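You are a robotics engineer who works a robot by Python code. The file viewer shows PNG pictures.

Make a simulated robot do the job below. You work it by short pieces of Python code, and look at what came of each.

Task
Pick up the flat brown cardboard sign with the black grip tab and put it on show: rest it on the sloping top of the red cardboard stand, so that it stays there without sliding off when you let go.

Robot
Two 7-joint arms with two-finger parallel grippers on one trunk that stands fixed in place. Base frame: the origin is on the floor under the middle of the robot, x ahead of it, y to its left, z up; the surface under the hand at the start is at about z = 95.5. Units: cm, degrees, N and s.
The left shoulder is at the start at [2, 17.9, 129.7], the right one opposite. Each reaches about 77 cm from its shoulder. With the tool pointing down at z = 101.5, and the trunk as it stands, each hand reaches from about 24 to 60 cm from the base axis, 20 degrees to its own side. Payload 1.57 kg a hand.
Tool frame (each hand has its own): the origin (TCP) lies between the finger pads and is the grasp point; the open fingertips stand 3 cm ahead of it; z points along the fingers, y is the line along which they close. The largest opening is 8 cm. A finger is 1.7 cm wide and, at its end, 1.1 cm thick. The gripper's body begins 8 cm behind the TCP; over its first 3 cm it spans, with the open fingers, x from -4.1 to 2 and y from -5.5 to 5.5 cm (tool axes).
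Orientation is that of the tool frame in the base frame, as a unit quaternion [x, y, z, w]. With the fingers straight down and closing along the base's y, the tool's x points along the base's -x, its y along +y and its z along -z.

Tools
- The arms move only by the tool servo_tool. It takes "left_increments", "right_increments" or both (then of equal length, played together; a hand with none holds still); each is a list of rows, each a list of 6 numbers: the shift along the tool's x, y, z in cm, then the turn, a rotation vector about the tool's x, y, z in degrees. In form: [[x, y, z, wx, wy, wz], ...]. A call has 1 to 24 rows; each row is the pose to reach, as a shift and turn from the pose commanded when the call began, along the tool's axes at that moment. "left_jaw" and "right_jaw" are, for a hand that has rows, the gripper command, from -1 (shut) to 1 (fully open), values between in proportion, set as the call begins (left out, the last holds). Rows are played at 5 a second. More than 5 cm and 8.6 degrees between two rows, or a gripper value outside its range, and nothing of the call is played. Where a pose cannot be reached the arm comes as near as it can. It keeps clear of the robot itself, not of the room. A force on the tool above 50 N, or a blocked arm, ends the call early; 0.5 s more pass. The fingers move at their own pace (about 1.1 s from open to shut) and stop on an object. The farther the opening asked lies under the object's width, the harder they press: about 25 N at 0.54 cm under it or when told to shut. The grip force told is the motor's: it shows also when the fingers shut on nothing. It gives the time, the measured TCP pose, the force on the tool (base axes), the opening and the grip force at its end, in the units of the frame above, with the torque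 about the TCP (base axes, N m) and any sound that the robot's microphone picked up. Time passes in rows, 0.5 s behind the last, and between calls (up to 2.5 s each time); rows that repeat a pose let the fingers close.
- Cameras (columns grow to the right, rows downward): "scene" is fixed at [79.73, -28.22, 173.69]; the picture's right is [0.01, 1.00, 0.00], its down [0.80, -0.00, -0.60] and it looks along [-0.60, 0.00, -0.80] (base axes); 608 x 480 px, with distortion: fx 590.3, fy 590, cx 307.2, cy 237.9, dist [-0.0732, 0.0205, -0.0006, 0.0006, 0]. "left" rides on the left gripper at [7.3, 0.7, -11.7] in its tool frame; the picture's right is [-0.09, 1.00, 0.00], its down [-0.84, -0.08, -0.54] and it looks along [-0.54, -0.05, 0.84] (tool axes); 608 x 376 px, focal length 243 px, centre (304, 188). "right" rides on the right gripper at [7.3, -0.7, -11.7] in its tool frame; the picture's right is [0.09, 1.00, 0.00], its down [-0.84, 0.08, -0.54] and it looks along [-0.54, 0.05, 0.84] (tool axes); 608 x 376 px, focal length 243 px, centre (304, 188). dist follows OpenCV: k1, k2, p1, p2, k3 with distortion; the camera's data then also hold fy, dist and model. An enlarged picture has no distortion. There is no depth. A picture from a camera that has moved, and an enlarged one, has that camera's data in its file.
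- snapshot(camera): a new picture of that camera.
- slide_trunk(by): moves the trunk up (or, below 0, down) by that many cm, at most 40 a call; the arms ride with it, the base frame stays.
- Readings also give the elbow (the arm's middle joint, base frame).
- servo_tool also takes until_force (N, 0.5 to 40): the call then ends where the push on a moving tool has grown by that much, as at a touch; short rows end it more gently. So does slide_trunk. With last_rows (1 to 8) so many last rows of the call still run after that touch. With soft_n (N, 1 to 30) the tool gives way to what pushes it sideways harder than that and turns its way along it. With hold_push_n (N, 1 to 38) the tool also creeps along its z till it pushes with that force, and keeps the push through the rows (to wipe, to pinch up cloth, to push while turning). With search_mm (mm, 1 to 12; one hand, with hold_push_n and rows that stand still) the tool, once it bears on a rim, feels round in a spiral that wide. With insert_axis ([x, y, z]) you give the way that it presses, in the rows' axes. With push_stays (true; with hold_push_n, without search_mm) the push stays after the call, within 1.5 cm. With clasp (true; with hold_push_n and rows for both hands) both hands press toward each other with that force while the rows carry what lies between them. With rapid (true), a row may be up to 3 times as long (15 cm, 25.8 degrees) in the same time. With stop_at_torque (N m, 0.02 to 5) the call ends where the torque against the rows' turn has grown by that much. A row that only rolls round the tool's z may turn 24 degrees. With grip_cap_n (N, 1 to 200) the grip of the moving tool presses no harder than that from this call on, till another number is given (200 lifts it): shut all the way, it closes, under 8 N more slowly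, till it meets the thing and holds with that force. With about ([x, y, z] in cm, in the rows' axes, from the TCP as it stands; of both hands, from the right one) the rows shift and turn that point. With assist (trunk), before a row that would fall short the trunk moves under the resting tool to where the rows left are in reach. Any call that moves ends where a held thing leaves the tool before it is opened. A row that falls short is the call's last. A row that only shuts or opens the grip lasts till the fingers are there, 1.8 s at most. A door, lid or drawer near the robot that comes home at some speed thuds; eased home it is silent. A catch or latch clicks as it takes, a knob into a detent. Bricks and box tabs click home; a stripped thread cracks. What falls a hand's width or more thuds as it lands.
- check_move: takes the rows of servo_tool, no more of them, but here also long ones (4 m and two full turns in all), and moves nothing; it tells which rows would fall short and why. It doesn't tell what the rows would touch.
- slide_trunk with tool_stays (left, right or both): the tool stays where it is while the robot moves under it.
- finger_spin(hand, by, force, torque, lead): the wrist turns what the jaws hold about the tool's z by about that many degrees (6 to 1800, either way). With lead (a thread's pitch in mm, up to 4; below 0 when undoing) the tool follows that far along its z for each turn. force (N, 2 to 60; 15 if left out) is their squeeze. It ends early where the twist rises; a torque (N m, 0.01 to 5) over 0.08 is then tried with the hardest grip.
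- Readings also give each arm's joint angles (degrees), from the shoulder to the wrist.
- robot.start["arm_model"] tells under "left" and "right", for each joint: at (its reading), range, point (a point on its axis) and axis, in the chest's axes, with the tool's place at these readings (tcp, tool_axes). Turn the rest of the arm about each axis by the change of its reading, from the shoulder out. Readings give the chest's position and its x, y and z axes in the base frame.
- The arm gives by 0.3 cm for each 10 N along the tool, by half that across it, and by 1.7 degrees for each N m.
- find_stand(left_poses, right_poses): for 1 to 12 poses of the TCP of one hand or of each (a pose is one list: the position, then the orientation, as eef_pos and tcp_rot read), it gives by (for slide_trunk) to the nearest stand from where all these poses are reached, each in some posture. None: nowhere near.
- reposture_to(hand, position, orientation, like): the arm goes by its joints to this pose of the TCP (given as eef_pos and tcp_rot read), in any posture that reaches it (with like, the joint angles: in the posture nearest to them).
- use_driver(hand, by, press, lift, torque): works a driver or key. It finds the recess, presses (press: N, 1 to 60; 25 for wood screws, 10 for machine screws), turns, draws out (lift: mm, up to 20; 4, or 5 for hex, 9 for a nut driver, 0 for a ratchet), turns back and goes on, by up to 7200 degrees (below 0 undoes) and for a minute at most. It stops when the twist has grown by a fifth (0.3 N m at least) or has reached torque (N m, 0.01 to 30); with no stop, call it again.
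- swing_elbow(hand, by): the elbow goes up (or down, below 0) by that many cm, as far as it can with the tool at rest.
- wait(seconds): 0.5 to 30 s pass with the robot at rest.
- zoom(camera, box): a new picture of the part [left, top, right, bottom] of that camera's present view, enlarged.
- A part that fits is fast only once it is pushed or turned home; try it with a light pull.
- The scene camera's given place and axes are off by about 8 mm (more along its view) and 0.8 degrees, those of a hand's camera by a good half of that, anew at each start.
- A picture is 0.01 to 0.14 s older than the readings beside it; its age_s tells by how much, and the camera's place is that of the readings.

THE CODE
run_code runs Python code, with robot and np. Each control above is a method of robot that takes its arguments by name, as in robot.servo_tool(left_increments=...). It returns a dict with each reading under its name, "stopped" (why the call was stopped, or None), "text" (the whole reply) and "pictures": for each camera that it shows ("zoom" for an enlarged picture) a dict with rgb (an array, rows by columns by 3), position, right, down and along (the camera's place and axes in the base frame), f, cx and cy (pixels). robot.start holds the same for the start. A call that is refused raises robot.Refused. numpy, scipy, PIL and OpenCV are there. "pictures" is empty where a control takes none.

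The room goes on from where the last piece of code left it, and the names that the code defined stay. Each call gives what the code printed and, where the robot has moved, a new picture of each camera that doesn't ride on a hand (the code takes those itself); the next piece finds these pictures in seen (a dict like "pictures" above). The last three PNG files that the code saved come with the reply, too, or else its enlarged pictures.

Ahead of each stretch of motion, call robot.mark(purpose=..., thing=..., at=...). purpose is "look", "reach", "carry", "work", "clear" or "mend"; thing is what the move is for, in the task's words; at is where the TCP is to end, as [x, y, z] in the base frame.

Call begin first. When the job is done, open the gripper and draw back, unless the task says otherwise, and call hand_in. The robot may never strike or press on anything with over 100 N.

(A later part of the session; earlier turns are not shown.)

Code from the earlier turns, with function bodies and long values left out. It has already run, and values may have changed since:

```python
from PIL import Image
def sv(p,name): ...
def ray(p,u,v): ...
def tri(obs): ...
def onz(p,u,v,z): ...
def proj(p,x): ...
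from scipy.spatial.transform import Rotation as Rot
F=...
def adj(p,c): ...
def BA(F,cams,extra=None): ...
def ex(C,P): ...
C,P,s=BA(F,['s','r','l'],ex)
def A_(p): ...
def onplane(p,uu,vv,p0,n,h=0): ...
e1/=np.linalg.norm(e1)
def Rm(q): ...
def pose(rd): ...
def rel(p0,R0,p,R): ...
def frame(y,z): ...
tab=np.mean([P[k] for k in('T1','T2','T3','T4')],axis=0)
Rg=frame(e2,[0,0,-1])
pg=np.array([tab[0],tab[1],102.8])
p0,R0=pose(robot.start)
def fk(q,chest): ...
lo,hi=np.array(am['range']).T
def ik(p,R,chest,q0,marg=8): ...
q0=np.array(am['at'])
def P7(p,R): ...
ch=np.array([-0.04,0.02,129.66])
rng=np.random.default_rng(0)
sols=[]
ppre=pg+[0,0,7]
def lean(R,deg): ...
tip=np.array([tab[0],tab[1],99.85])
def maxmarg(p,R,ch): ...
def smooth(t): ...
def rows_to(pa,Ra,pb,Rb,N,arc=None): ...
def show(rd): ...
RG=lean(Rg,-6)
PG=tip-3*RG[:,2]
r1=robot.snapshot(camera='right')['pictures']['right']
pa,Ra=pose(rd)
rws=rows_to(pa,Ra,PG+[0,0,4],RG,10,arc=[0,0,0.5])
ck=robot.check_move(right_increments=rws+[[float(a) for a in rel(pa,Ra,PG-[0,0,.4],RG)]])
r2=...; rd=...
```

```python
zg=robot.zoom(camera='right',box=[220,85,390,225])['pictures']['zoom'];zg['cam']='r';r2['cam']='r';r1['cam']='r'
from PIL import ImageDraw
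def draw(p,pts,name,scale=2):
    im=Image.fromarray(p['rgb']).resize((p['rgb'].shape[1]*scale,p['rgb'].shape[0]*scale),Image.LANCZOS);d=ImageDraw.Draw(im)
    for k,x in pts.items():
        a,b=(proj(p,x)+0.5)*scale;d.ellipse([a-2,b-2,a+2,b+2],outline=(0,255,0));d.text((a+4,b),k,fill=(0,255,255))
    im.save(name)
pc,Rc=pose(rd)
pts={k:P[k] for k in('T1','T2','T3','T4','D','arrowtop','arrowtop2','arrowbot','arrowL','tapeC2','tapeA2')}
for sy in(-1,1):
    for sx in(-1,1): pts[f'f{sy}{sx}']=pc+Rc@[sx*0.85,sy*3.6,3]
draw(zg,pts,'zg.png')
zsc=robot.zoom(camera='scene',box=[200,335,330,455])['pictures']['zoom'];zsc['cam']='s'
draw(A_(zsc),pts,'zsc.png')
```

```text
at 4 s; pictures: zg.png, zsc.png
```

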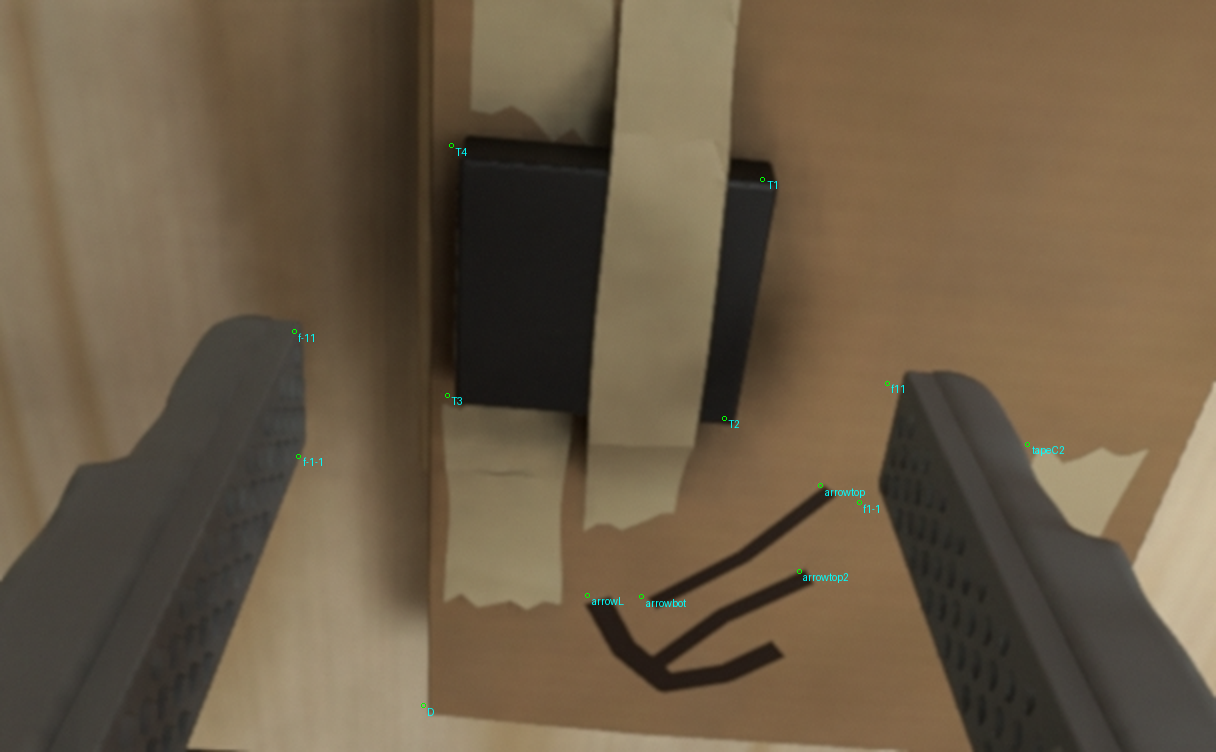

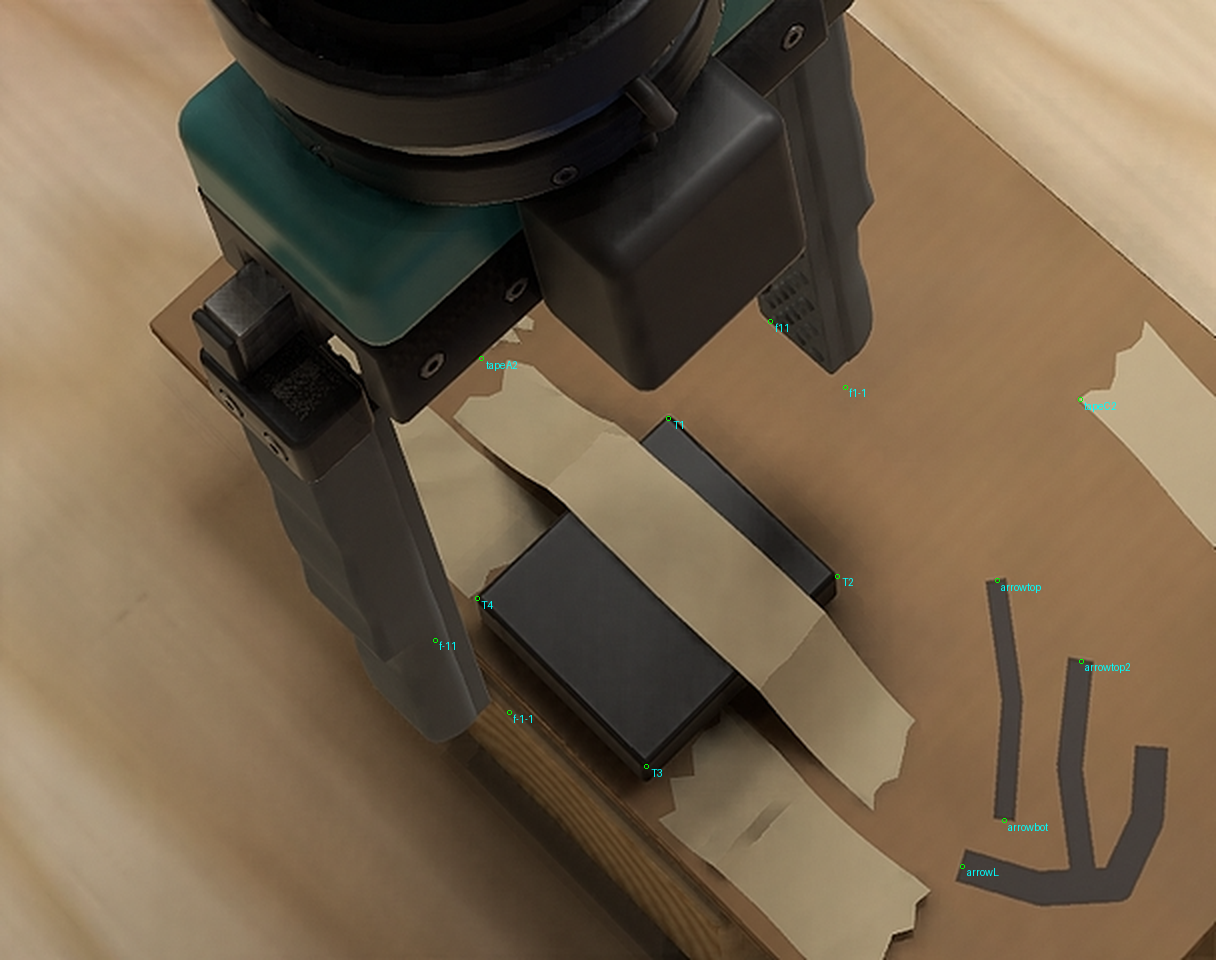

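```python
def h(a,b): return (a/2-0.5,b/2-0.5)
def adj(p,c):
    q=dict(p)
    if p['cam']=='s': B=np.eye(3)
    else: B=np.column_stack([p['right'],p['down'],p['along']])
    R=Rot.from_rotvec(B@np.radians(c[3:])).as_matrix()
    q['position']=p['position']+B@c[:3]
    for k in('right','down','along'): q[k]=R@p[k]
    return q
F2={k:list(v) for k,v in F.items() if k!='B'}
for k,(a,b) in {'T4':(462,160),'T1':(776,190),'T2':(737,424),'T3':(457,404),'arrowtop':(830,492),'arrowtop2':(810,578),'arrowbot':(650,602),'arrowL':(598,601),'D':(429,714)}.items():
    F2[k].append((zg,)+h(a,b))
F2['SFL'].append((r1,142,85));F2['SFR'].append((r1,350,112));F2['A'].append((r1,284,205))
fo=[(zg,-1,1,300,322),(zg,-1,-1,305,447),(zg,1,1,906,372),(zg,1,-1,879,487),(zsc,1,1,757,300),(zsc,1,-1,833,374),(zsc,-1,-1,489,703)]
def ex2(C,P):
    zs=[P[k][2] for k in('A','C','D','arrowtop','arrowtop2','arrowbot','arrowL')]
    r=list((np.array(zs)-np.mean(zs))/0.1)+[(P['SFR'][2]-95.85)/0.3]
    for p,sy,sx,a,b in fo:
        r+=list((proj(adj(p,C[p['cam']]),pc+Rc@[sx*0.85,sy*3.65,3])-h(a,b))/3)
    return r
C,P,s=BA(F2,['s','r','l'],ex2)
for c in C: print(c,C[c].round(2))
for k in P: print(k,P[k].round(2),[ (proj(adj(p,C[p['cam']]),P[k])-[uu,vv]).round(1).tolist() for p,uu,vv in F2[k]])
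print(np.round(ex2(C,P)[8:],1))
tab=np.mean([P[k] for k in('T1','T2','T3','T4')],axis=0);print(tab)
d1=(P['T2']-P['T1']+P['T3']-P['T4']);print(np.degrees(np.arctan2(d1[1],d1[0])))
d1=P['D']-P['A'];print(np.degrees(np.arctan2(d1[1],d1[0])))
```

```text
s [ 0.5   0.1   0.18 -0.35 -0.18 -0.26]
r [-0.26 -0.07  0.12 -0.61  0.37  0.22]
l [ 0.45 -0.05 -0.76  0.33  0.18 -0.55]
A [ 47.76 -41.75  99.59] [[-0.4, -2.1], [-1.3, 1.8], [0.8, 0.1], [1.4, 0.0]]
C [ 52.7  -19.23  99.67] [[0.2, -0.1], [-0.3, 0.1]]
D [ 61.58 -27.83  99.66] [[-0.6, 0.2], [0.4, 0.7], [0.5, -0.1]]
tapeA [ 46.06 -39.83  99.87] [[-0.1, 0.3], [0.6, -1.2], [-0.3, 1.0]]
tapeA2 [ 48.51 -36.09  99.63] [[2.1, 2.3], [-1.8, -0.7]]
arrowtop [ 52.52 -27.39  99.7 ] [[0.1, 0.3], [-0.1, 0.1], [0.4, -0.3]]
arrowtop2 [ 53.87 -26.04  99.69] [[0.7, 0.1], [-0.4, -0.1], [-0.3, -0.4]]
arrowbot [ 56.43 -27.36  99.68] [[-1.1, -0.3], [0.8, 0.2], [0.4, 0.2]]
arrowL [ 57.15 -28.02  99.71] [[0.2, -0.1], [-0.5, -2.5], [0.1, 0.3], [-0.5, 0.2]]
tapeC [ 52.99 -22.87  99.77] [[-0.3, -0.2], [0.4, 0.1]]
tapeC2 [ 49.4  -25.93  99.66] [[0.1, 0.0], [-0.0, -0.0]]
T1 [ 49.99 -32.8  100.57] [[1.0, -0.3], [-0.1, 0.4], [-0.5, -0.7]]
T2 [ 52.7  -30.   100.52] [[0.5, -0.1], [-0.3, -0.6], [-0.9, 0.4]]
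T3 [ 55.77 -33.04 100.52] [[-0.3, 0.1], [1.4, 0.2], [-0.1, -0.2], [-0.2, -0.1]]
T4 [ 53.   -35.84 100.52] [[0.3, -0.5], [1.3, 3.5], [0.5, 0.1], [-0.4, -1.5]]
tapeT [ 53.41 -30.17 100.71] [[-1.3, -1.0], [1.2, 0.5]]
tapeT2 [ 54.61 -31.13 100.62] [[-0.2, -0.2], [0.2, 0.1]]
bolt [ 40.68 -19.42  95.95] [[1.1, 0.2], [-0.7, 1.0], [-0.7, -1.1]]
SFL [ 35.82 -53.48 101.03] [[-0.9, -0.4], [-0.0, -0.7], [2.3, 1.4]]
SFR [ 37.94 -35.39  95.68] [[0.2, 0.1], [-1.0, -0.1], [-0.2, -0.5], [2.0, 2.0]]
Stape [ 30.93 -36.92  96.36] [[-0.5, 0.3], [0.7, 0.0], [-0.1, -0.1]]
Stape2 [ 37.2  -37.89  96.58] [[-0.8, -0.4], [0.6, -0.2], [0.4, 0.3]]
[-0.1 -0.1 -0.2  0.1 -0.1  0.1 -0.4  0.9 -0.   2.  -0.4  0.5  0.2 -0.2]
[ 52.86496029 -32.91818522 100.53218785]
45.688441336256886
45.21748932996377
at 4 s; pictures: none, as the robot has not moved
```

```python
ang=np.radians(45.4);e1=np.array([np.cos(ang),np.sin(ang),0]);e2=np.cross([0,0,1],e1)
RG=lean(frame(e2,[0,0,-1]),-6);tip=np.array([tab[0],tab[1],99.84]);PG=tip-3*RG[:,2]
robot.mark(purpose='reach',thing='black grip tab of the brown cardboard sign',at=[float(a) for a in PG])
pa,Ra=pose(rd)
rws=rows_to(pa,Ra,PG,RG,8)
rd=robot.servo_tool(right_increments=rws,right_jaw=0.5,until_force=4);show(rd);print(PG)
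pc,Rc=pose(rd)
zg2=robot.zoom(camera='right',box=[220,100,390,240])['pictures']['zoom'];zg2['cam']='r'
pts={k:P[k] for k in('T1','T2','T3','T4')}
draw(A_(zg2),pts,'zg.png')
zsc2=robot.zoom(camera='scene',box=[215,355,325,455])['pictures']['zoom'];zsc2['cam']='s'
draw(A_(zsc2),pts,'zsc.png')
```

```text
{'stopped': None, 'time': 6.5, 'right_eef_pos': [52.66, -33.04, 102.94], 'right_tcp_rot': [-0.386, 0.921, 0.021, 0.046], 'right_contact_force': [-0.6, -0.6, 1.3], 'right_wrist_torque': [-0.03, 0.05, -0.01], 'right_grip_width': 6.01, 'right_finger_force': 0.1, 'right_joint angles': [-65.1, 141.0, 43.1, 56.1, 127.6, -73.2, -41.1], 'right_elbow': [24.46, -34.6, 127.77], "right joints allow a turn about the tool's z of": [220.0, -130.0], 'chest position': [-0.05, 0.07, 119.83]}
[ 52.64477535 -33.14146619 102.82356569]
at 6 s; pictures: scene, zg.png, zsc.png
```

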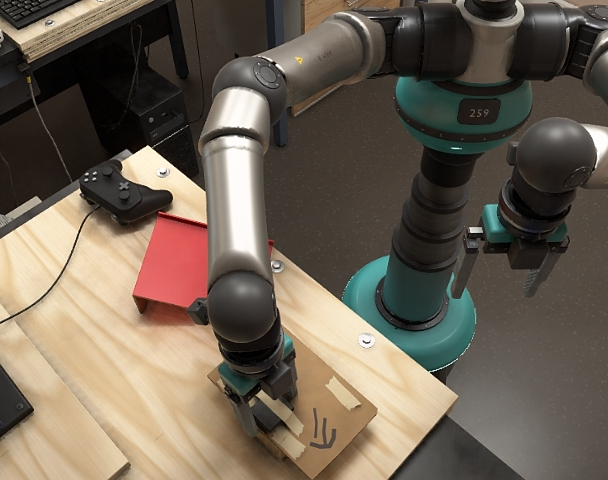

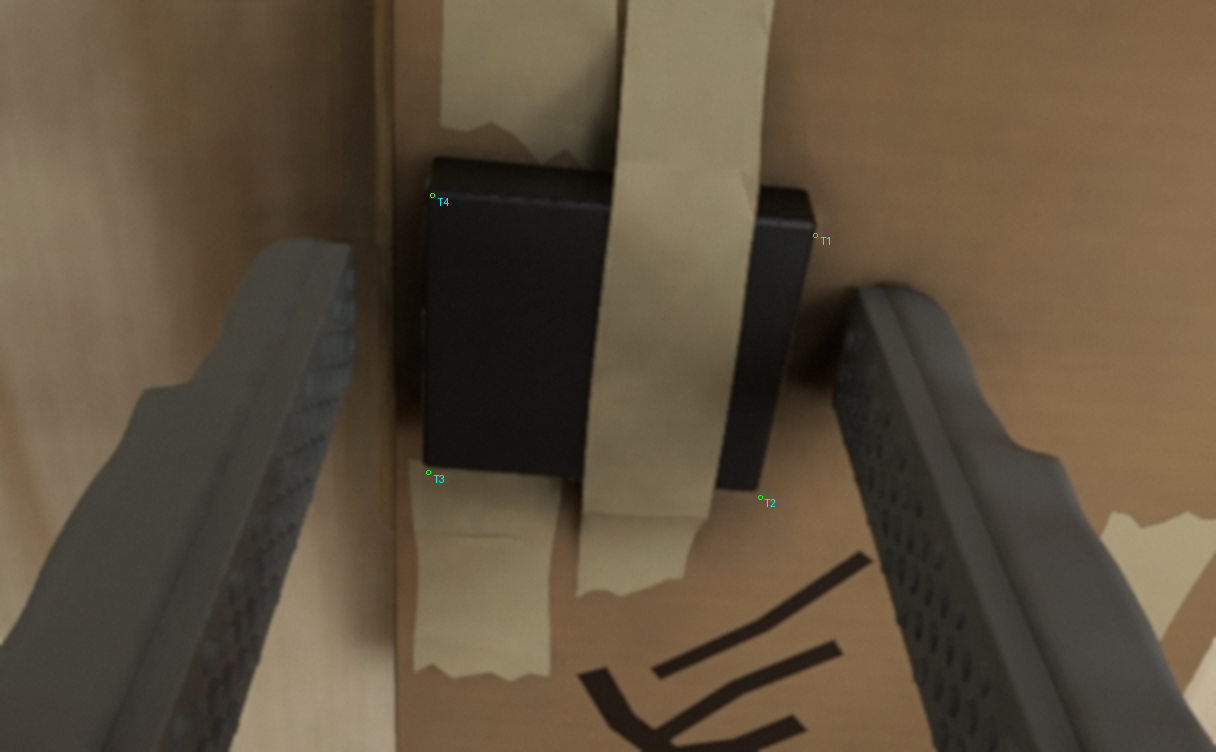

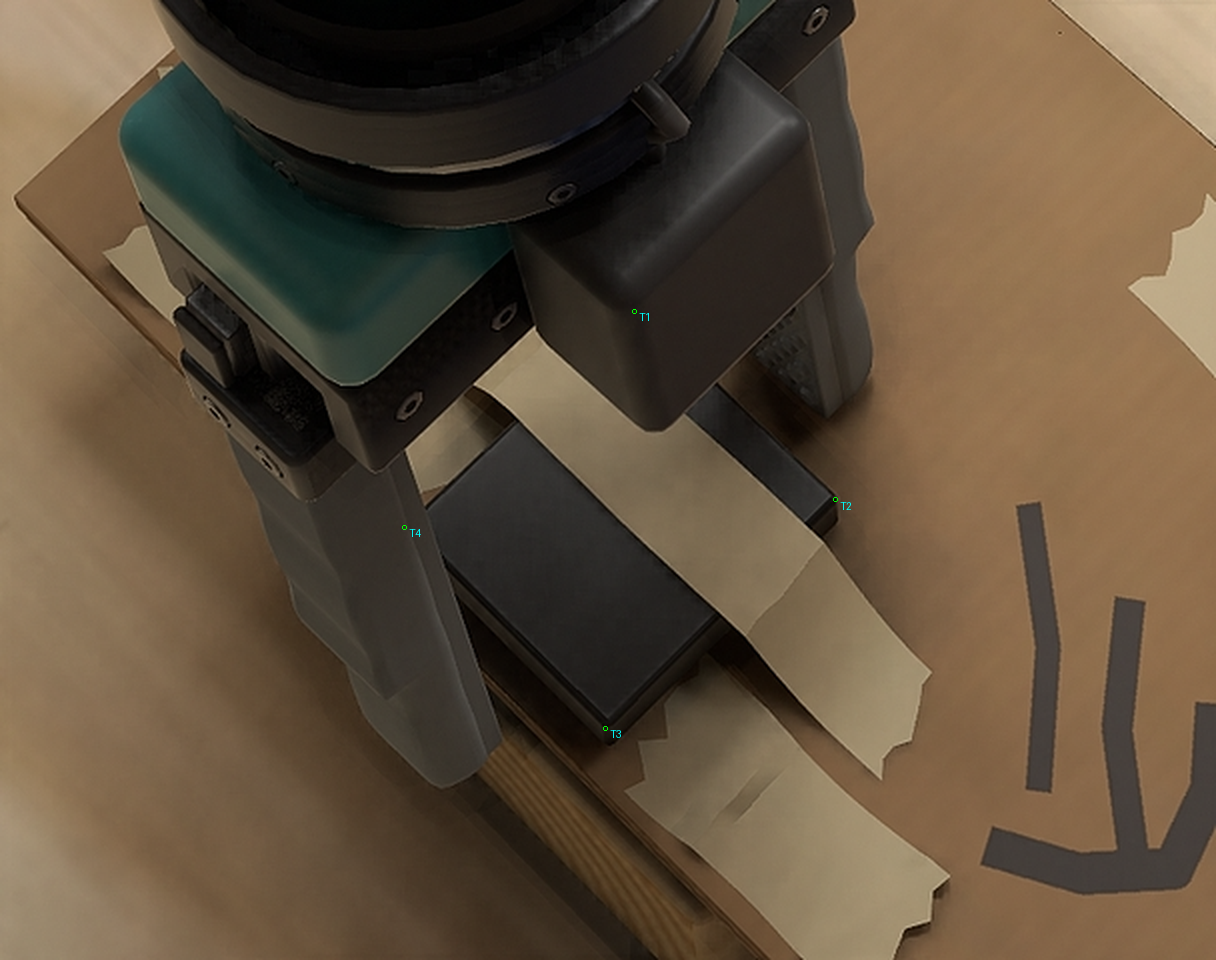

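```python
robot.mark(purpose='reach',thing='black grip tab of the brown cardboard sign',at=[float(a) for a in PG-[0,0,0.1]])
d=[float(a) for a in RG.T@np.array([0,0,-0.18])]
rd=robot.servo_tool(right_increments=[d+[0,0,0]]*4,right_jaw=-1);show(rd)
pc,Rc=pose(rd)
zg3=robot.zoom(camera='right',box=[220,100,390,240])['pictures']['zoom'];zg3['cam']='r'
draw(A_(zg3),pts,'zg.png')
r3=robot.snapshot(camera='right')['pictures']['right'];r3['cam']='r';sv(r3,'r3.png')
zsc2=robot.zoom(camera='scene',box=[215,355,325,455])['pictures']['zoom'];zsc2['cam']='s'
draw(A_(zsc2),pts,'zsc.png')
```

```text
{'stopped': None, 'time': 7.3, 'right_eef_pos': [52.62, -33.13, 102.75], 'right_tcp_rot': [-0.387, 0.921, 0.02, 0.051], 'right_contact_force': [-0.6, 0.7, 5.3], 'right_mean force': [-0.04, -0.09, 5.39], 'right_wrist_torque': [-0.02, 0.06, -0.04], 'right_grip_width': 4.3, 'right_finger_force': 25.1, 'right_joint angles': [-64.8, 140.6, 43.1, 56.9, 127.4, -72.6, -40.9], 'right_elbow': [24.44, -34.88, 128.11], "right joints allow a turn about the tool's z of": [220.0, -130.0], 'chest position': [-0.07, 0.1, 119.83]}
at 7 s; pictures: scene, zg.png, r3.png, zsc.png
```

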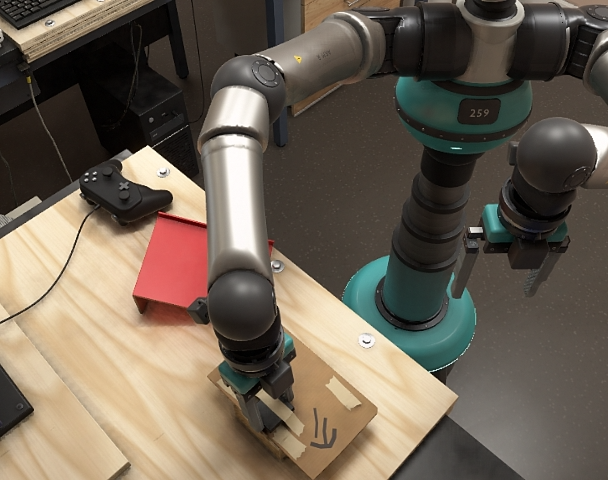

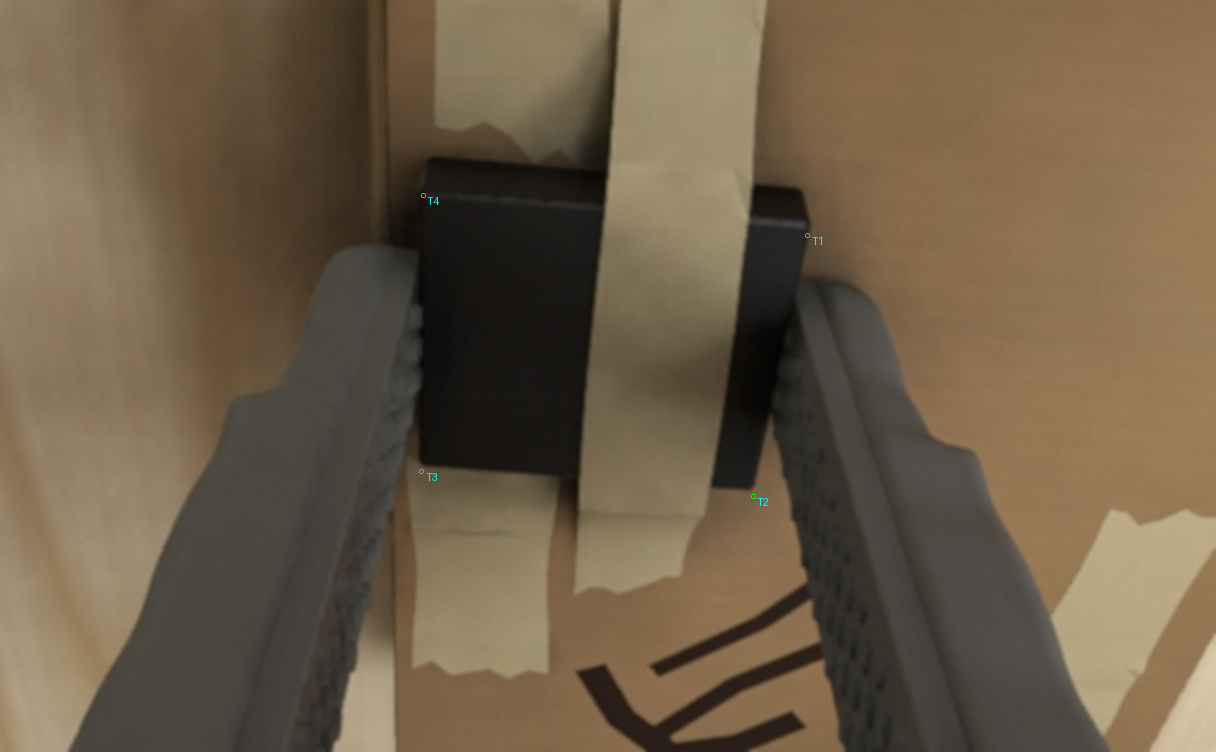

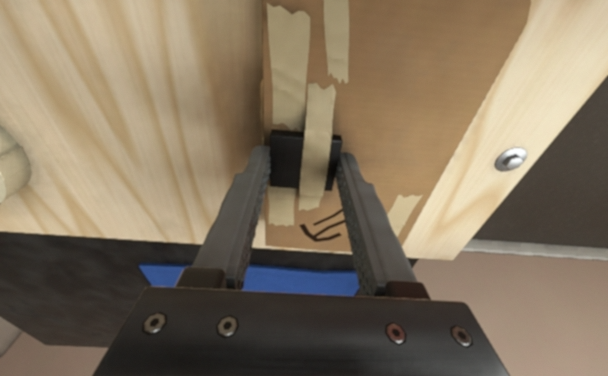

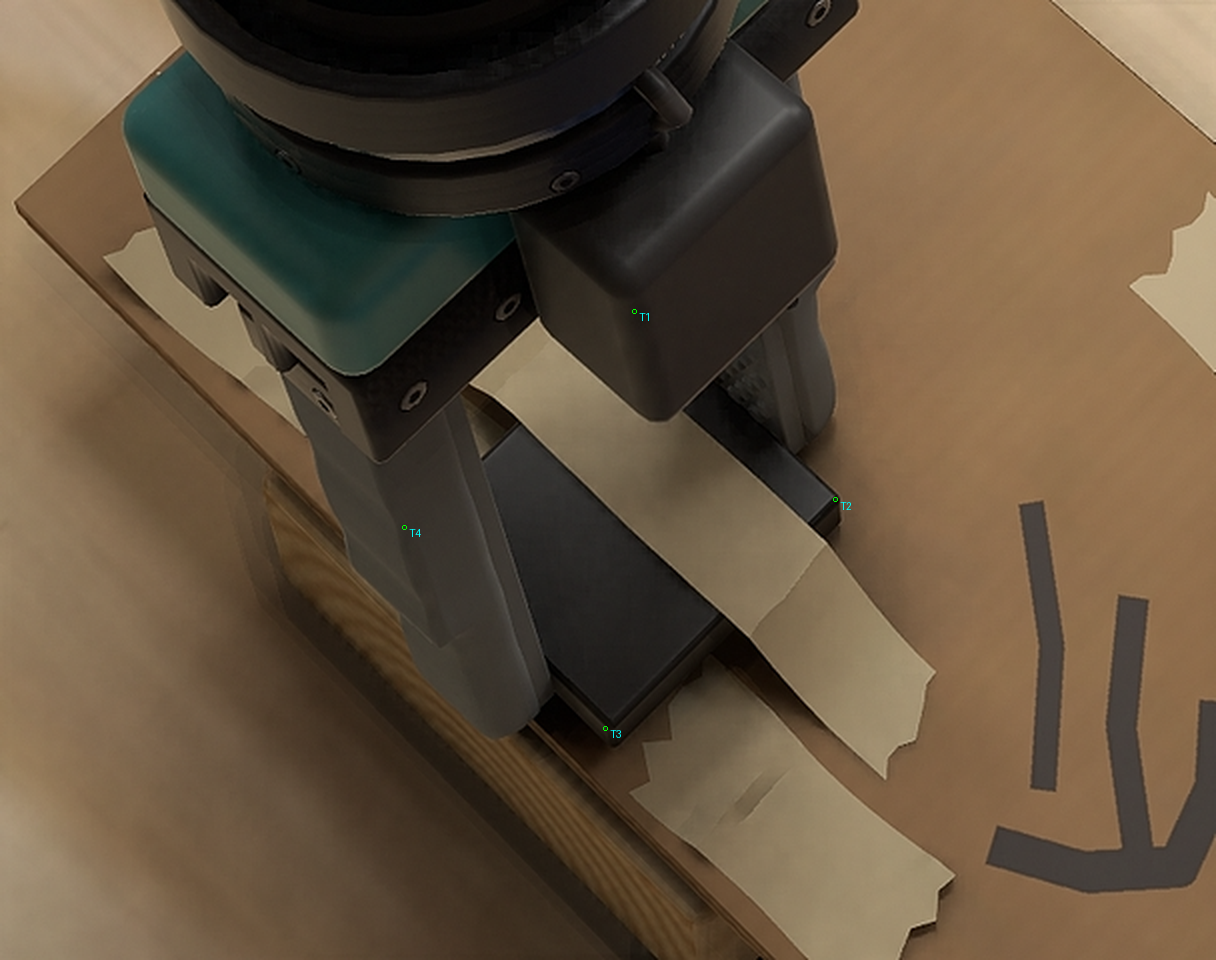

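```python
O=np.array([tab[0],tab[1],99.66]);S0=np.column_stack([e1,e2,[0,0,1]])
pc,Rc=pose(rd)
Rst=S0.T@Rc;pst=S0.T@(pc-O)      # tool in the sign's frame
SFL=np.array([35.8,-53.45,101.13]);SFR=np.array([37.92,-35.43,95.78])
u=SFR-SFL;Ls=np.linalg.norm(u);u/=Ls;w=np.cross([0,0,1],u);w/=np.linalg.norm(w);n=np.cross(u,w)
S1=np.column_stack([u,w,n]);O1=SFL+u*(Ls/2-0.9)+w*(1.1+2.55)+n*0.3
H=O1+n*2.5
B=[O,O+[0,0,10],H+n*7+[2,0,0],H]
rv=Rot.from_matrix(S1@S0.T).as_rotvec()
g=np.array([[a,b,-0.3] for a in np.linspace(-9.75,9.75,21) for b in np.linspace(-2.55,9.8,13)])
N=18;rws=[]
for i in range(1,N+1):
    t=smooth(i/N);o=(1-t)**3*B[0]+3*t*(1-t)**2*B[1]+3*t*t*(1-t)*B[2]+t**3*B[3]
    s_=smooth(np.clip((i/N-0.15)/0.78,0,1));S=Rot.from_rotvec(rv*s_).as_matrix()@S0
    X=o+g@S.T
    a=(X-SFL)@S1;m=(a[:,0]>-1)&(a[:,0]<20)&(a[:,1]>-1)&(a[:,1]<15.5)
    b=(X-O)@S0;mb=(abs(b[:,0])<5.5)&(b[:,1]>-3.5)&(b[:,1]<11)
    print(i,o.round(1),'stand',a[m,2].min().round(1) if m.any() else None,'block',(X[mb,2].min()-99.4).round(1) if mb.any() else None,'minz',X[:,2].min().round(1))
    rws.append([float(v) for v in rel(pc,Rc,o+S@pst,S@Rst)])
dd=np.diff(np.array([[0]*6]+rws),axis=0);print(np.linalg.norm(dd[:,:3],axis=1).max(),np.linalg.norm(dd[:,3:],axis=1).max())
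PP=O1+S1@pst;RP=S1@Rst
ck=robot.check_move(right_increments=rws+[[float(v) for v in rel(pc,Rc,PP-n*0.5,RP)],[float(v) for v in rel(pc,Rc,PP+n*10,RP)]]);print(ck['text'],PP)
```

```text
1 [ 52.9 -32.9  99.9] stand None block 0.2 minz 99.6
2 [ 52.8 -32.9 100.6] stand None block 0.9 minz 100.3
3 [ 52.6 -33.1 101.7] stand 6.1 block 2.0 minz 101.4
4 [ 52.1 -33.3 102.9] stand 6.9 block 3.1 minz 102.5
5 [ 51.2 -33.8 104.1] stand 7.9 block 4.2 minz 103.6
6 [ 49.9 -34.5 105.2] stand 8.4 block 5.1 minz 104.4
7 [ 48.2 -35.4 106.1] stand 8.8 block 5.6 minz 105.0
8 [ 46.1 -36.5 106.6] stand 8.8 block 5.9 minz 105.2
9 [ 43.9 -37.8 106.8] stand 8.6 block 5.8 minz 105.1
10 [ 41.6 -39.  106.6] stand 8.1 block 5.4 minz 104.6
11 [ 39.4 -40.3 106.2] stand 7.4 block 4.7 minz 103.9
12 [ 37.5 -41.4 105.5] stand 6.6 block None minz 102.9
13 [ 35.9 -42.3 104.6] stand 5.7 block None minz 101.9
14 [ 34.7 -43.  103.7] stand 4.7 block None minz 100.8
15 [ 34.  -43.5 102.8] stand 3.9 block None minz 99.8
16 [ 33.5 -43.9 102.1] stand 3.2 block None minz 99.0
17 [ 33.3 -44.  101.6] stand 2.7 block None minz 98.5
18 [ 33.2 -44.1 101.4] stand 2.5 block None minz 98.3
2.5771458669951572 4.387617442634201
every row is in reach [ 33.18446518 -44.22319232 102.05243378]
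at 7 s; pictures: scene
```

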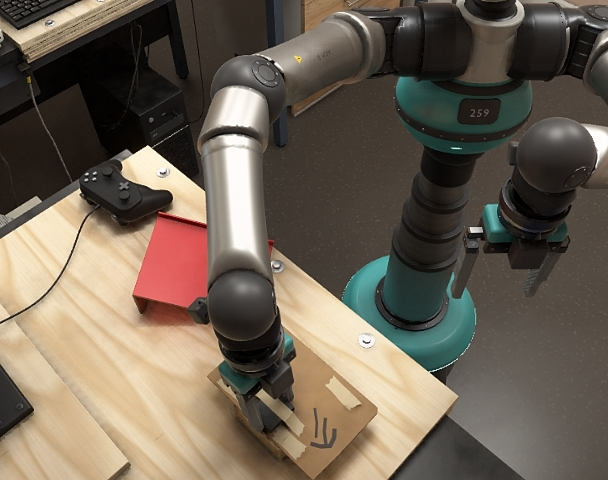

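```python
robot.mark(purpose='carry',thing='brown cardboard sign to the sloping top of the red stand',at=[float(a) for a in PP])
rd=robot.servo_tool(right_increments=rws);print(rd['text'])
pc,Rc=pose(rd)
r4=robot.snapshot(camera='right')['pictures']['right'];r4['cam']='r'
Sn=Rc@Rst.T;On=pc-Sn@pst
def signpts(Sn,On):
    return {k:On+Sn@S0.T@(P[k]-O) for k in('A','C','D','T1','T2','T3','T4','arrowtop','arrowL','tapeA','tapeC')}
pts=signpts(Sn,On);pts.update({'SFL':SFL,'SFR':SFR,'SBL':SFL+w*14.5,'SBR':SFR+w*14.5})
draw(A_(r4),pts,'r4.png')
zs=robot.zoom(camera='scene',box=[105,180,305,345])['pictures']['zoom'];zs['cam']='s'
draw(A_(zs),pts,'zs.png')
l4=robot.snapshot(camera='left')['pictures']['left'];l4['cam']='l';draw(A_(l4),pts,'l4.png')
```

```text
time: 11.2
left_eef_pos: [42.43, -5.07, 114.31]
left_tcp_rot: [-0.001, 1.0, 0.0, 0.0]
left_contact_force: [-0.4, -0.2, -0.2]
left_wrist_torque: [0.0, 0.0, 0.0]
left_grip_width: 7.97
left_finger_force: 0.0
left_joint angles: [97.7, 3.2, -68.5, 70.4, 90.2, -113.1, 68.9]
left_elbow: [30.96, 16.9, 124.64]
right_eef_pos: [33.37, -43.51, 104.2]
right_tcp_rot: [-0.662, 0.744, -0.057, -0.068]
right_contact_force: [-0.3, 1.1, 0.1]
right_wrist_torque: [0.0, -0.04, 0.0]
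right_grip_width: 4.28
right_finger_force: 25.0
right_joint angles: [-25.2, 103.2, 25.5, 103.8, 92.4, -91.7, -64.0]
right_elbow: [7.79, -46.1, 125.64]
right joints allow a turn about the tool's z of: [230.0, -100.0]
trunk travel left (down, up): [-25.0, 32.0]
chest position: [-0.02, 0.07, 119.83]
chest axes: [[1.0, 0.0, -0.0001], [0.0, 1.0, 0.0], [0.0001, 0.0, 1.0]]
at 11 s; pictures: scene, r4.png, zs.png, l4.png
```

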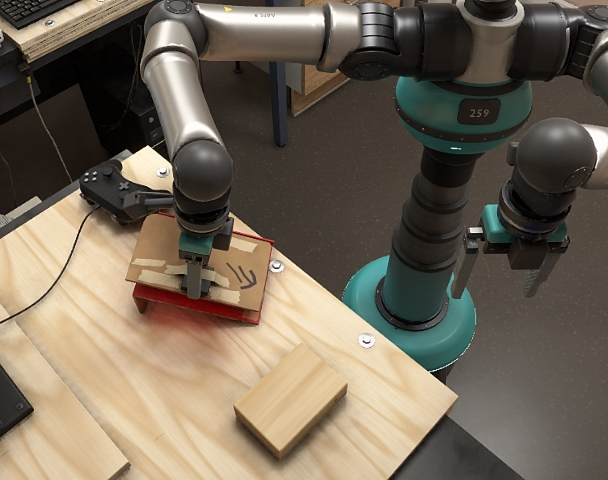

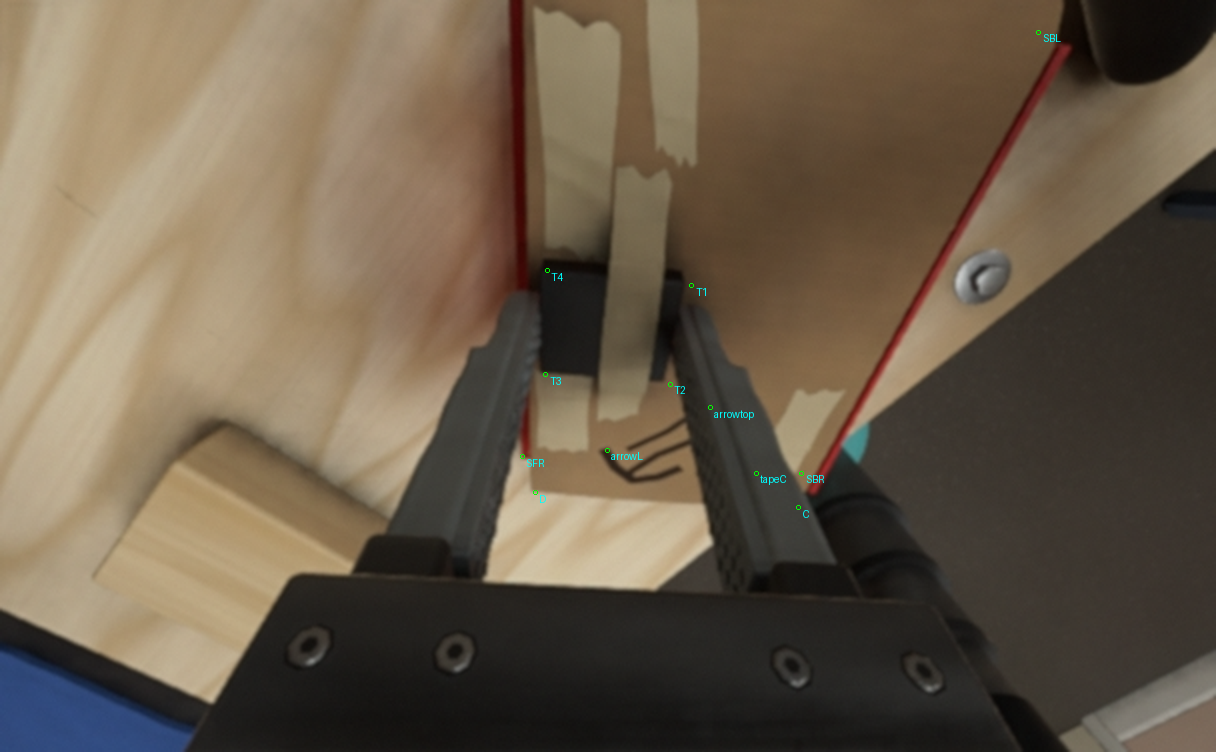

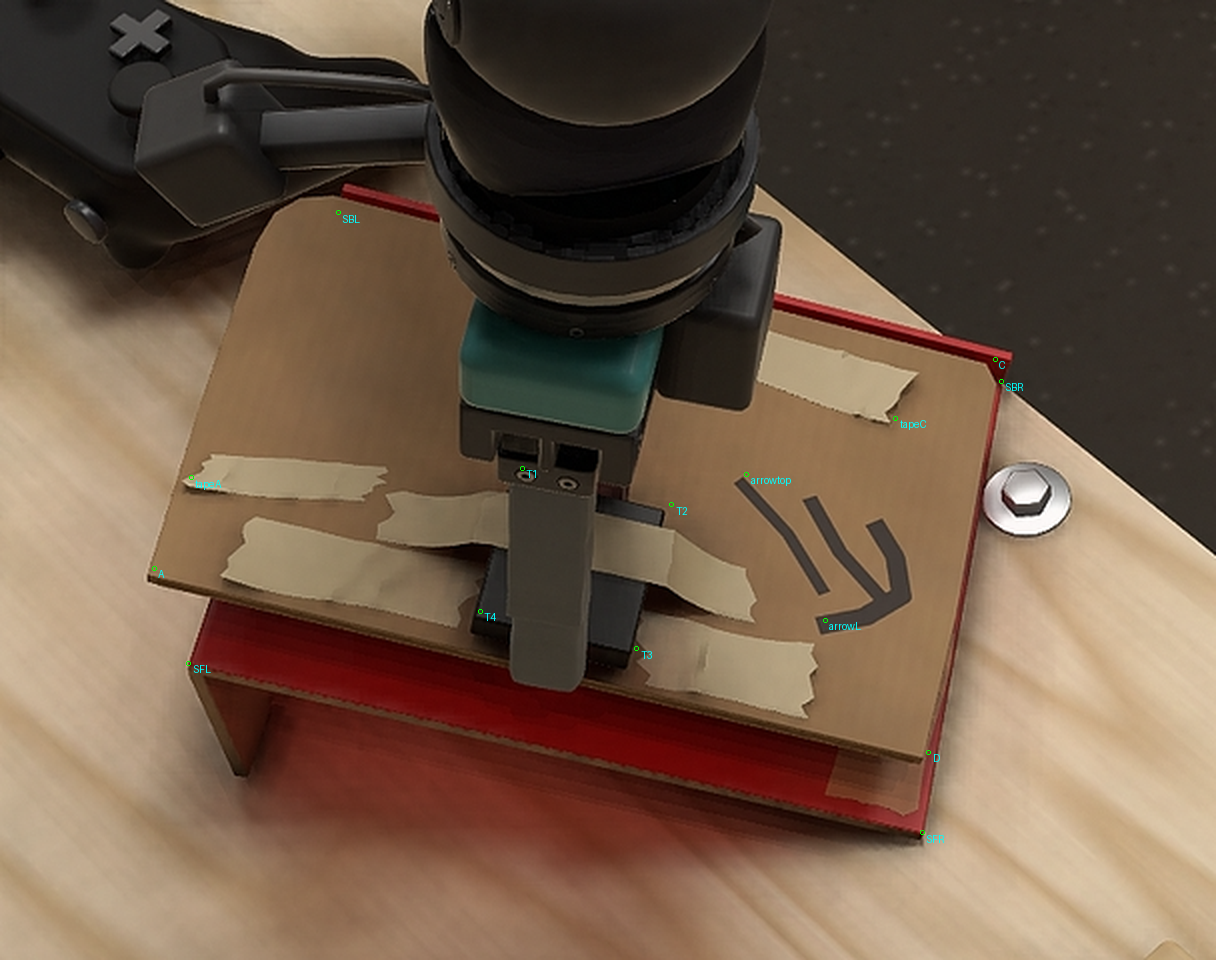

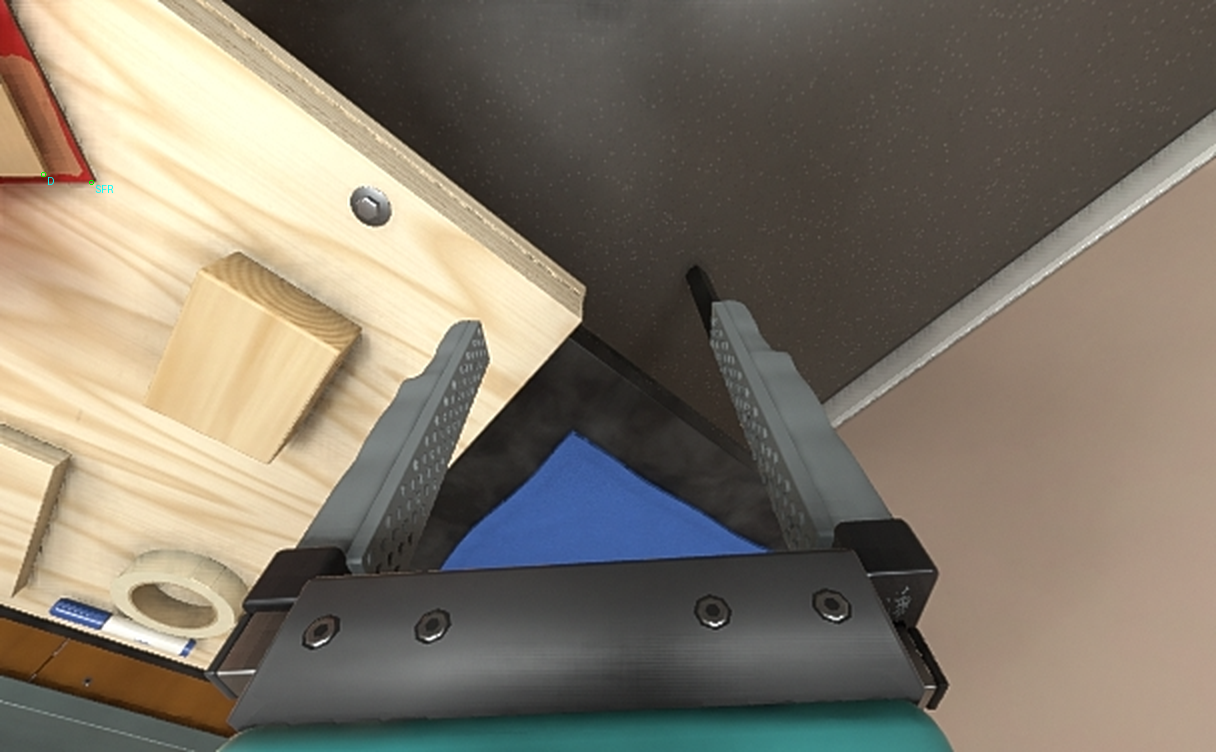

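```python
print(((On-SFL)@S1).round(2),np.degrees(Rot.from_matrix(S1.T@Sn).as_rotvec()).round(2))
robot.mark(purpose='carry',thing='brown cardboard sign to the sloping top of the red stand',at=[float(a) for a in PP])
rws=[[float(v) for v in list(Rc.T@(-n*d))+[0,0,0]] for d in (0.4,0.9,1.35,1.7,1.95,2.15,2.3,2.45,2.6,2.75,2.9)]
rd=robot.servo_tool(right_increments=rws,until_force=2.5);show(rd)
pc,Rc=pose(rd);Sn=Rc@Rst.T;On=pc-Sn@pst
print(((On-SFL)@S1).round(2),np.degrees(Rot.from_matrix(S1.T@Sn).as_rotvec()).round(2))
r5=robot.snapshot(camera='right')['pictures']['right'];r5['cam']='r';draw(A_(r5),{},'r5.png')
zs=robot.zoom(camera='scene',box=[105,180,305,345])['pictures']['zoom'];zs['cam']='s';draw(A_(zs),{},'zs.png')
zl5=robot.zoom(camera='left',box=[0,20,130,110])['pictures']['zoom'];sv(zl5,'zl5.png')
```

```text
[8.65 3.57 2.57] [ 0.44  0.03 -0.08]
{'stopped': "stopped in row 8 (right hand): the force on the tool changed by as much as was asked; the commanded pose now lies on the row's line, as far along as the tool got", 'time': 13.4, 'right_eef_pos': [33.18, -44.02, 102.15], 'right_tcp_rot': [-0.661, 0.746, -0.057, -0.065], 'right_contact_force': [0.7, 0.8, -0.1], 'right_wrist_torque': [0.07, -0.06, 0.0], 'right_grip_width': 4.28, 'right_finger_force': 24.8, 'right_joint angles': [-26.1, 101.2, 24.0, 104.0, 90.2, -89.4, -64.3], 'right_elbow': [7.44, -45.93, 124.66], "right joints allow a turn about the tool's z of": [230.0, -100.0], 'chest position': [-0.03, 0.08, 119.83]}
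[8.74 3.69 0.45] [ 0.26 -0.24 -0.36]
at 13 s; pictures: scene, r5.png, zs.png, zl5.png
```

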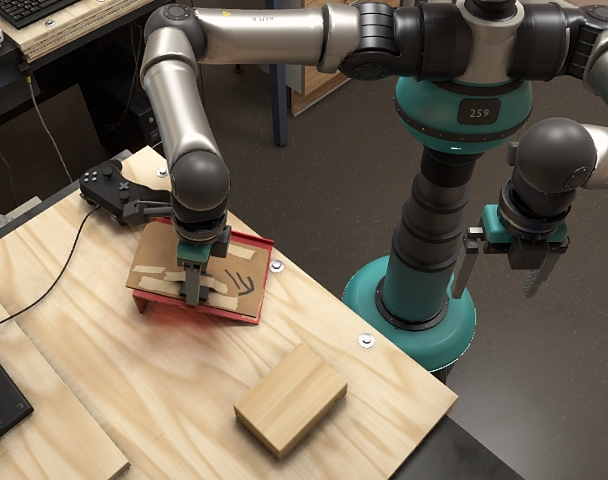

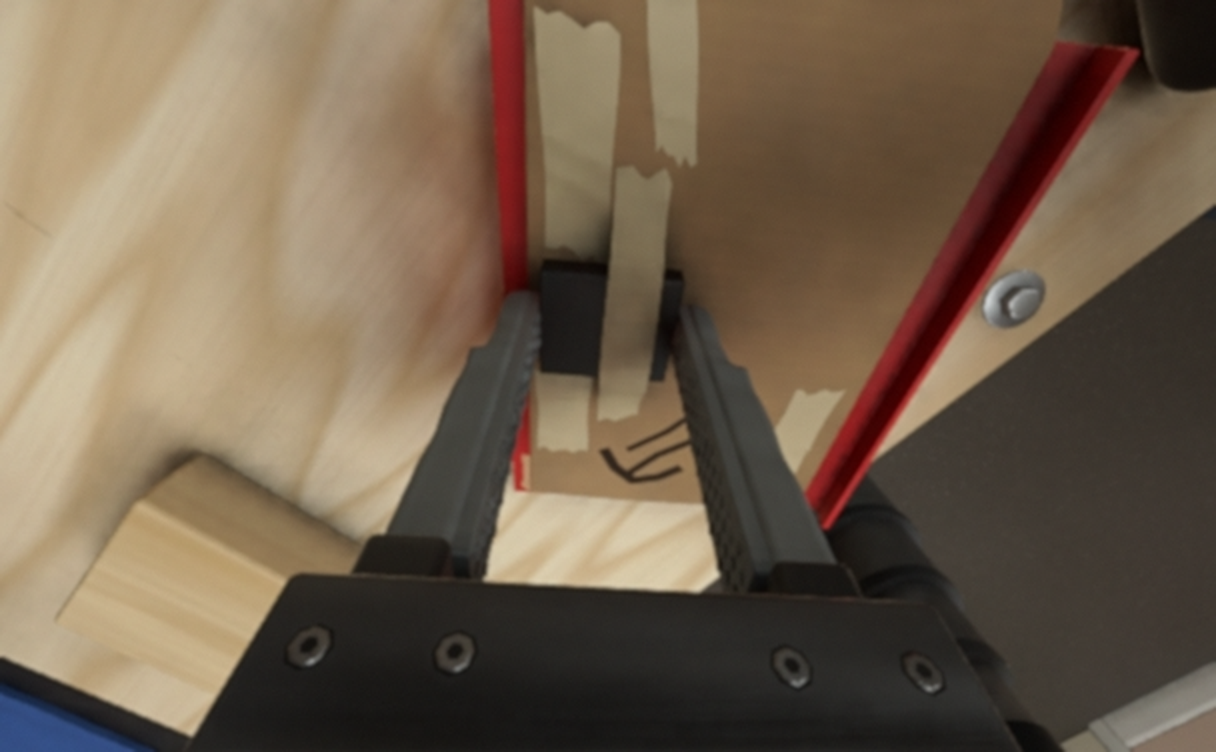

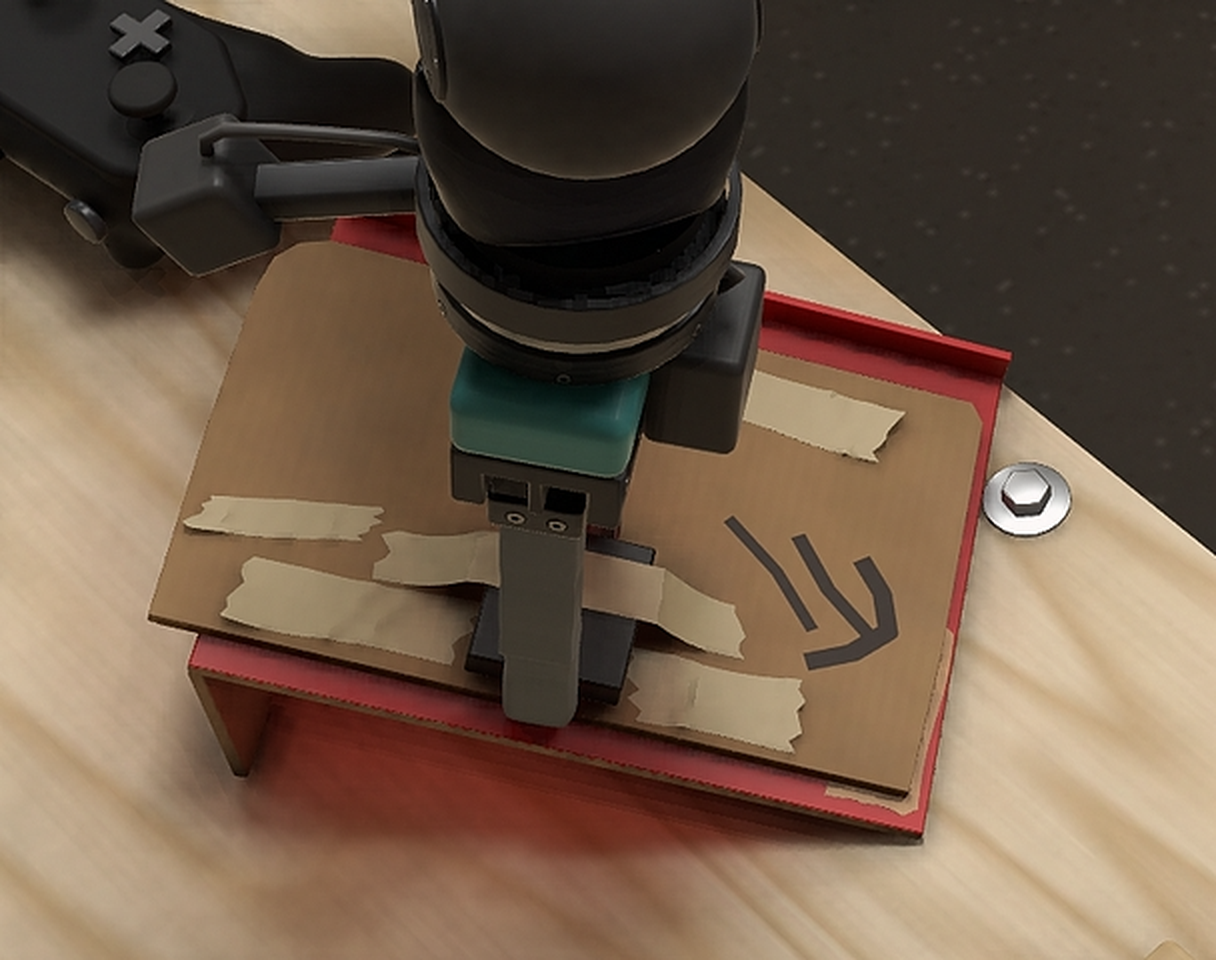

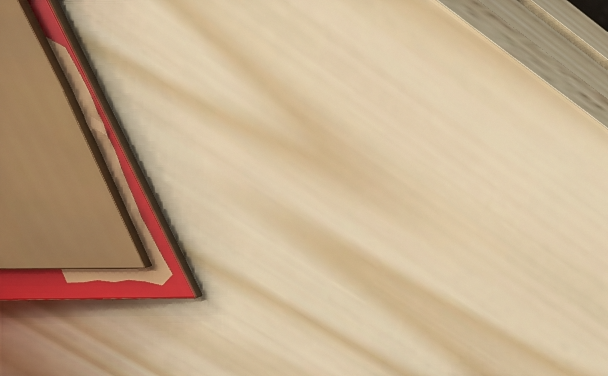

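```python
PE=pc+n*7+np.array([0,0,7])
robot.mark(purpose='clear',thing='brown cardboard sign on the red stand',at=[float(a) for a in PE])
rd=robot.servo_tool(right_increments=[[0,0,0,0,0,0]]*2,right_jaw=1);show(rd)
za=robot.zoom(camera='scene',box=[105,180,305,345])['pictures']['zoom']
if rd['right_grip_width']>5.5:
    pc,Rc=pose(rd);rws=[]
    for i in range(1,9):
        t=smooth(i/8);p=(1-t)**2*pc+2*t*(1-t)*(pc+n*7)+t*t*PE
        rws.append([float(v) for v in rel(pc,Rc,p,Rc)])
    rd=robot.servo_tool(right_increments=rws);print(rd['text'])
zb=robot.zoom(camera='scene',box=[105,180,305,345])['pictures']['zoom']
rd=robot.wait(seconds=3)
zc=robot.zoom(camera='scene',box=[105,180,305,345])['pictures']['zoom']
r6=robot.snapshot(camera='right')['pictures']['right']
Image.fromarray(np.hstack([za['rgb'],zb['rgb']])).save('ab.png');draw(zc,{},'zc.png');draw(r6,{},'r6.png')
import cv2
def shift(a,b,box):
    x0,y0,x1,y1=box
    f=lambda p:cv2.cvtColor(p['rgb'][y0:y1,x0:x1],cv2.COLOR_RGB2GRAY).astype(np.float32)
    return np.round(cv2.phaseCorrelate(f(a),f(b),cv2.createHanningWindow((x1-x0,y1-y0),cv2.CV_32F))[0],2)
for nm,box in [('sign',(340,290,460,385)),('leg',(70,325,150,400))]:
    print(nm,shift(zs,za,box),shift(za,zb,box),shift(zb,zc,box))
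```

```text
{'stopped': None, 'time': 14.3, 'right_eef_pos': [33.18, -44.0, 102.13], 'right_tcp_rot': [-0.661, 0.745, -0.06, -0.068], 'right_contact_force': [-1.2, 0.5, -0.2], 'right_mean force': [0.05, -0.08, 0.25], 'right_wrist_torque': [-0.02, 0.02, -0.02], 'right_grip_width': 7.98, 'right_finger_force': 0.0, 'right_joint angles': [-26.2, 101.4, 23.9, 104.3, 89.9, -89.4, -63.9], 'right_elbow': [7.36, -46.03, 124.68], "right joints allow a turn about the tool's z of": [230.0, -100.0], 'chest position': [-0.03, 0.07, 119.83]}
time: 16.2
left_eef_pos: [42.41, -5.08, 114.31]
left_tcp_rot: [-0.001, 1.0, 0.0, 0.0]
left_contact_force: [0.0, -0.3, -0.7]
left_wrist_torque: [0.04, -0.01, 0.01]
left_grip_width: 7.97
left_finger_force: 0.1
left_joint angles: [97.7, 3.2, -68.5, 70.4, 90.2, -113.1, 68.9]
left_elbow: [30.96, 16.9, 124.64]
right_eef_pos: [33.42, -42.22, 115.93]
right_tcp_rot: [-0.661, 0.745, -0.06, -0.068]
right_contact_force: [-0.5, -0.3, 0.4]
right_wrist_torque: [0.02, 0.02, -0.05]
right_grip_width: 7.98
right_finger_force: 0.1
right_joint angles: [-16.9, 113.2, 30.8, 96.5, 104.0, -103.2, -67.0]
right_elbow: [8.02, -44.15, 131.34]
right joints allow a turn about the tool's z of: [250.0, -100.0]
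trunk travel left (down, up): [-25.1, 31.9]
chest position: [-0.04, 0.07, 119.83]
chest axes: [[1.0, 0.0, 0.0001], [0.0, 1.0, 0.0], [-0.0001, 0.0, 1.0]]
sign [0.17 0.09] [ 0.01 -0.01] [-0.   -0.01]
leg [-0.04  0.54] [0.08 0.48] [0.03 0.47]
at 19 s; pictures: scene, ab.png, zc.png, r6.png
```

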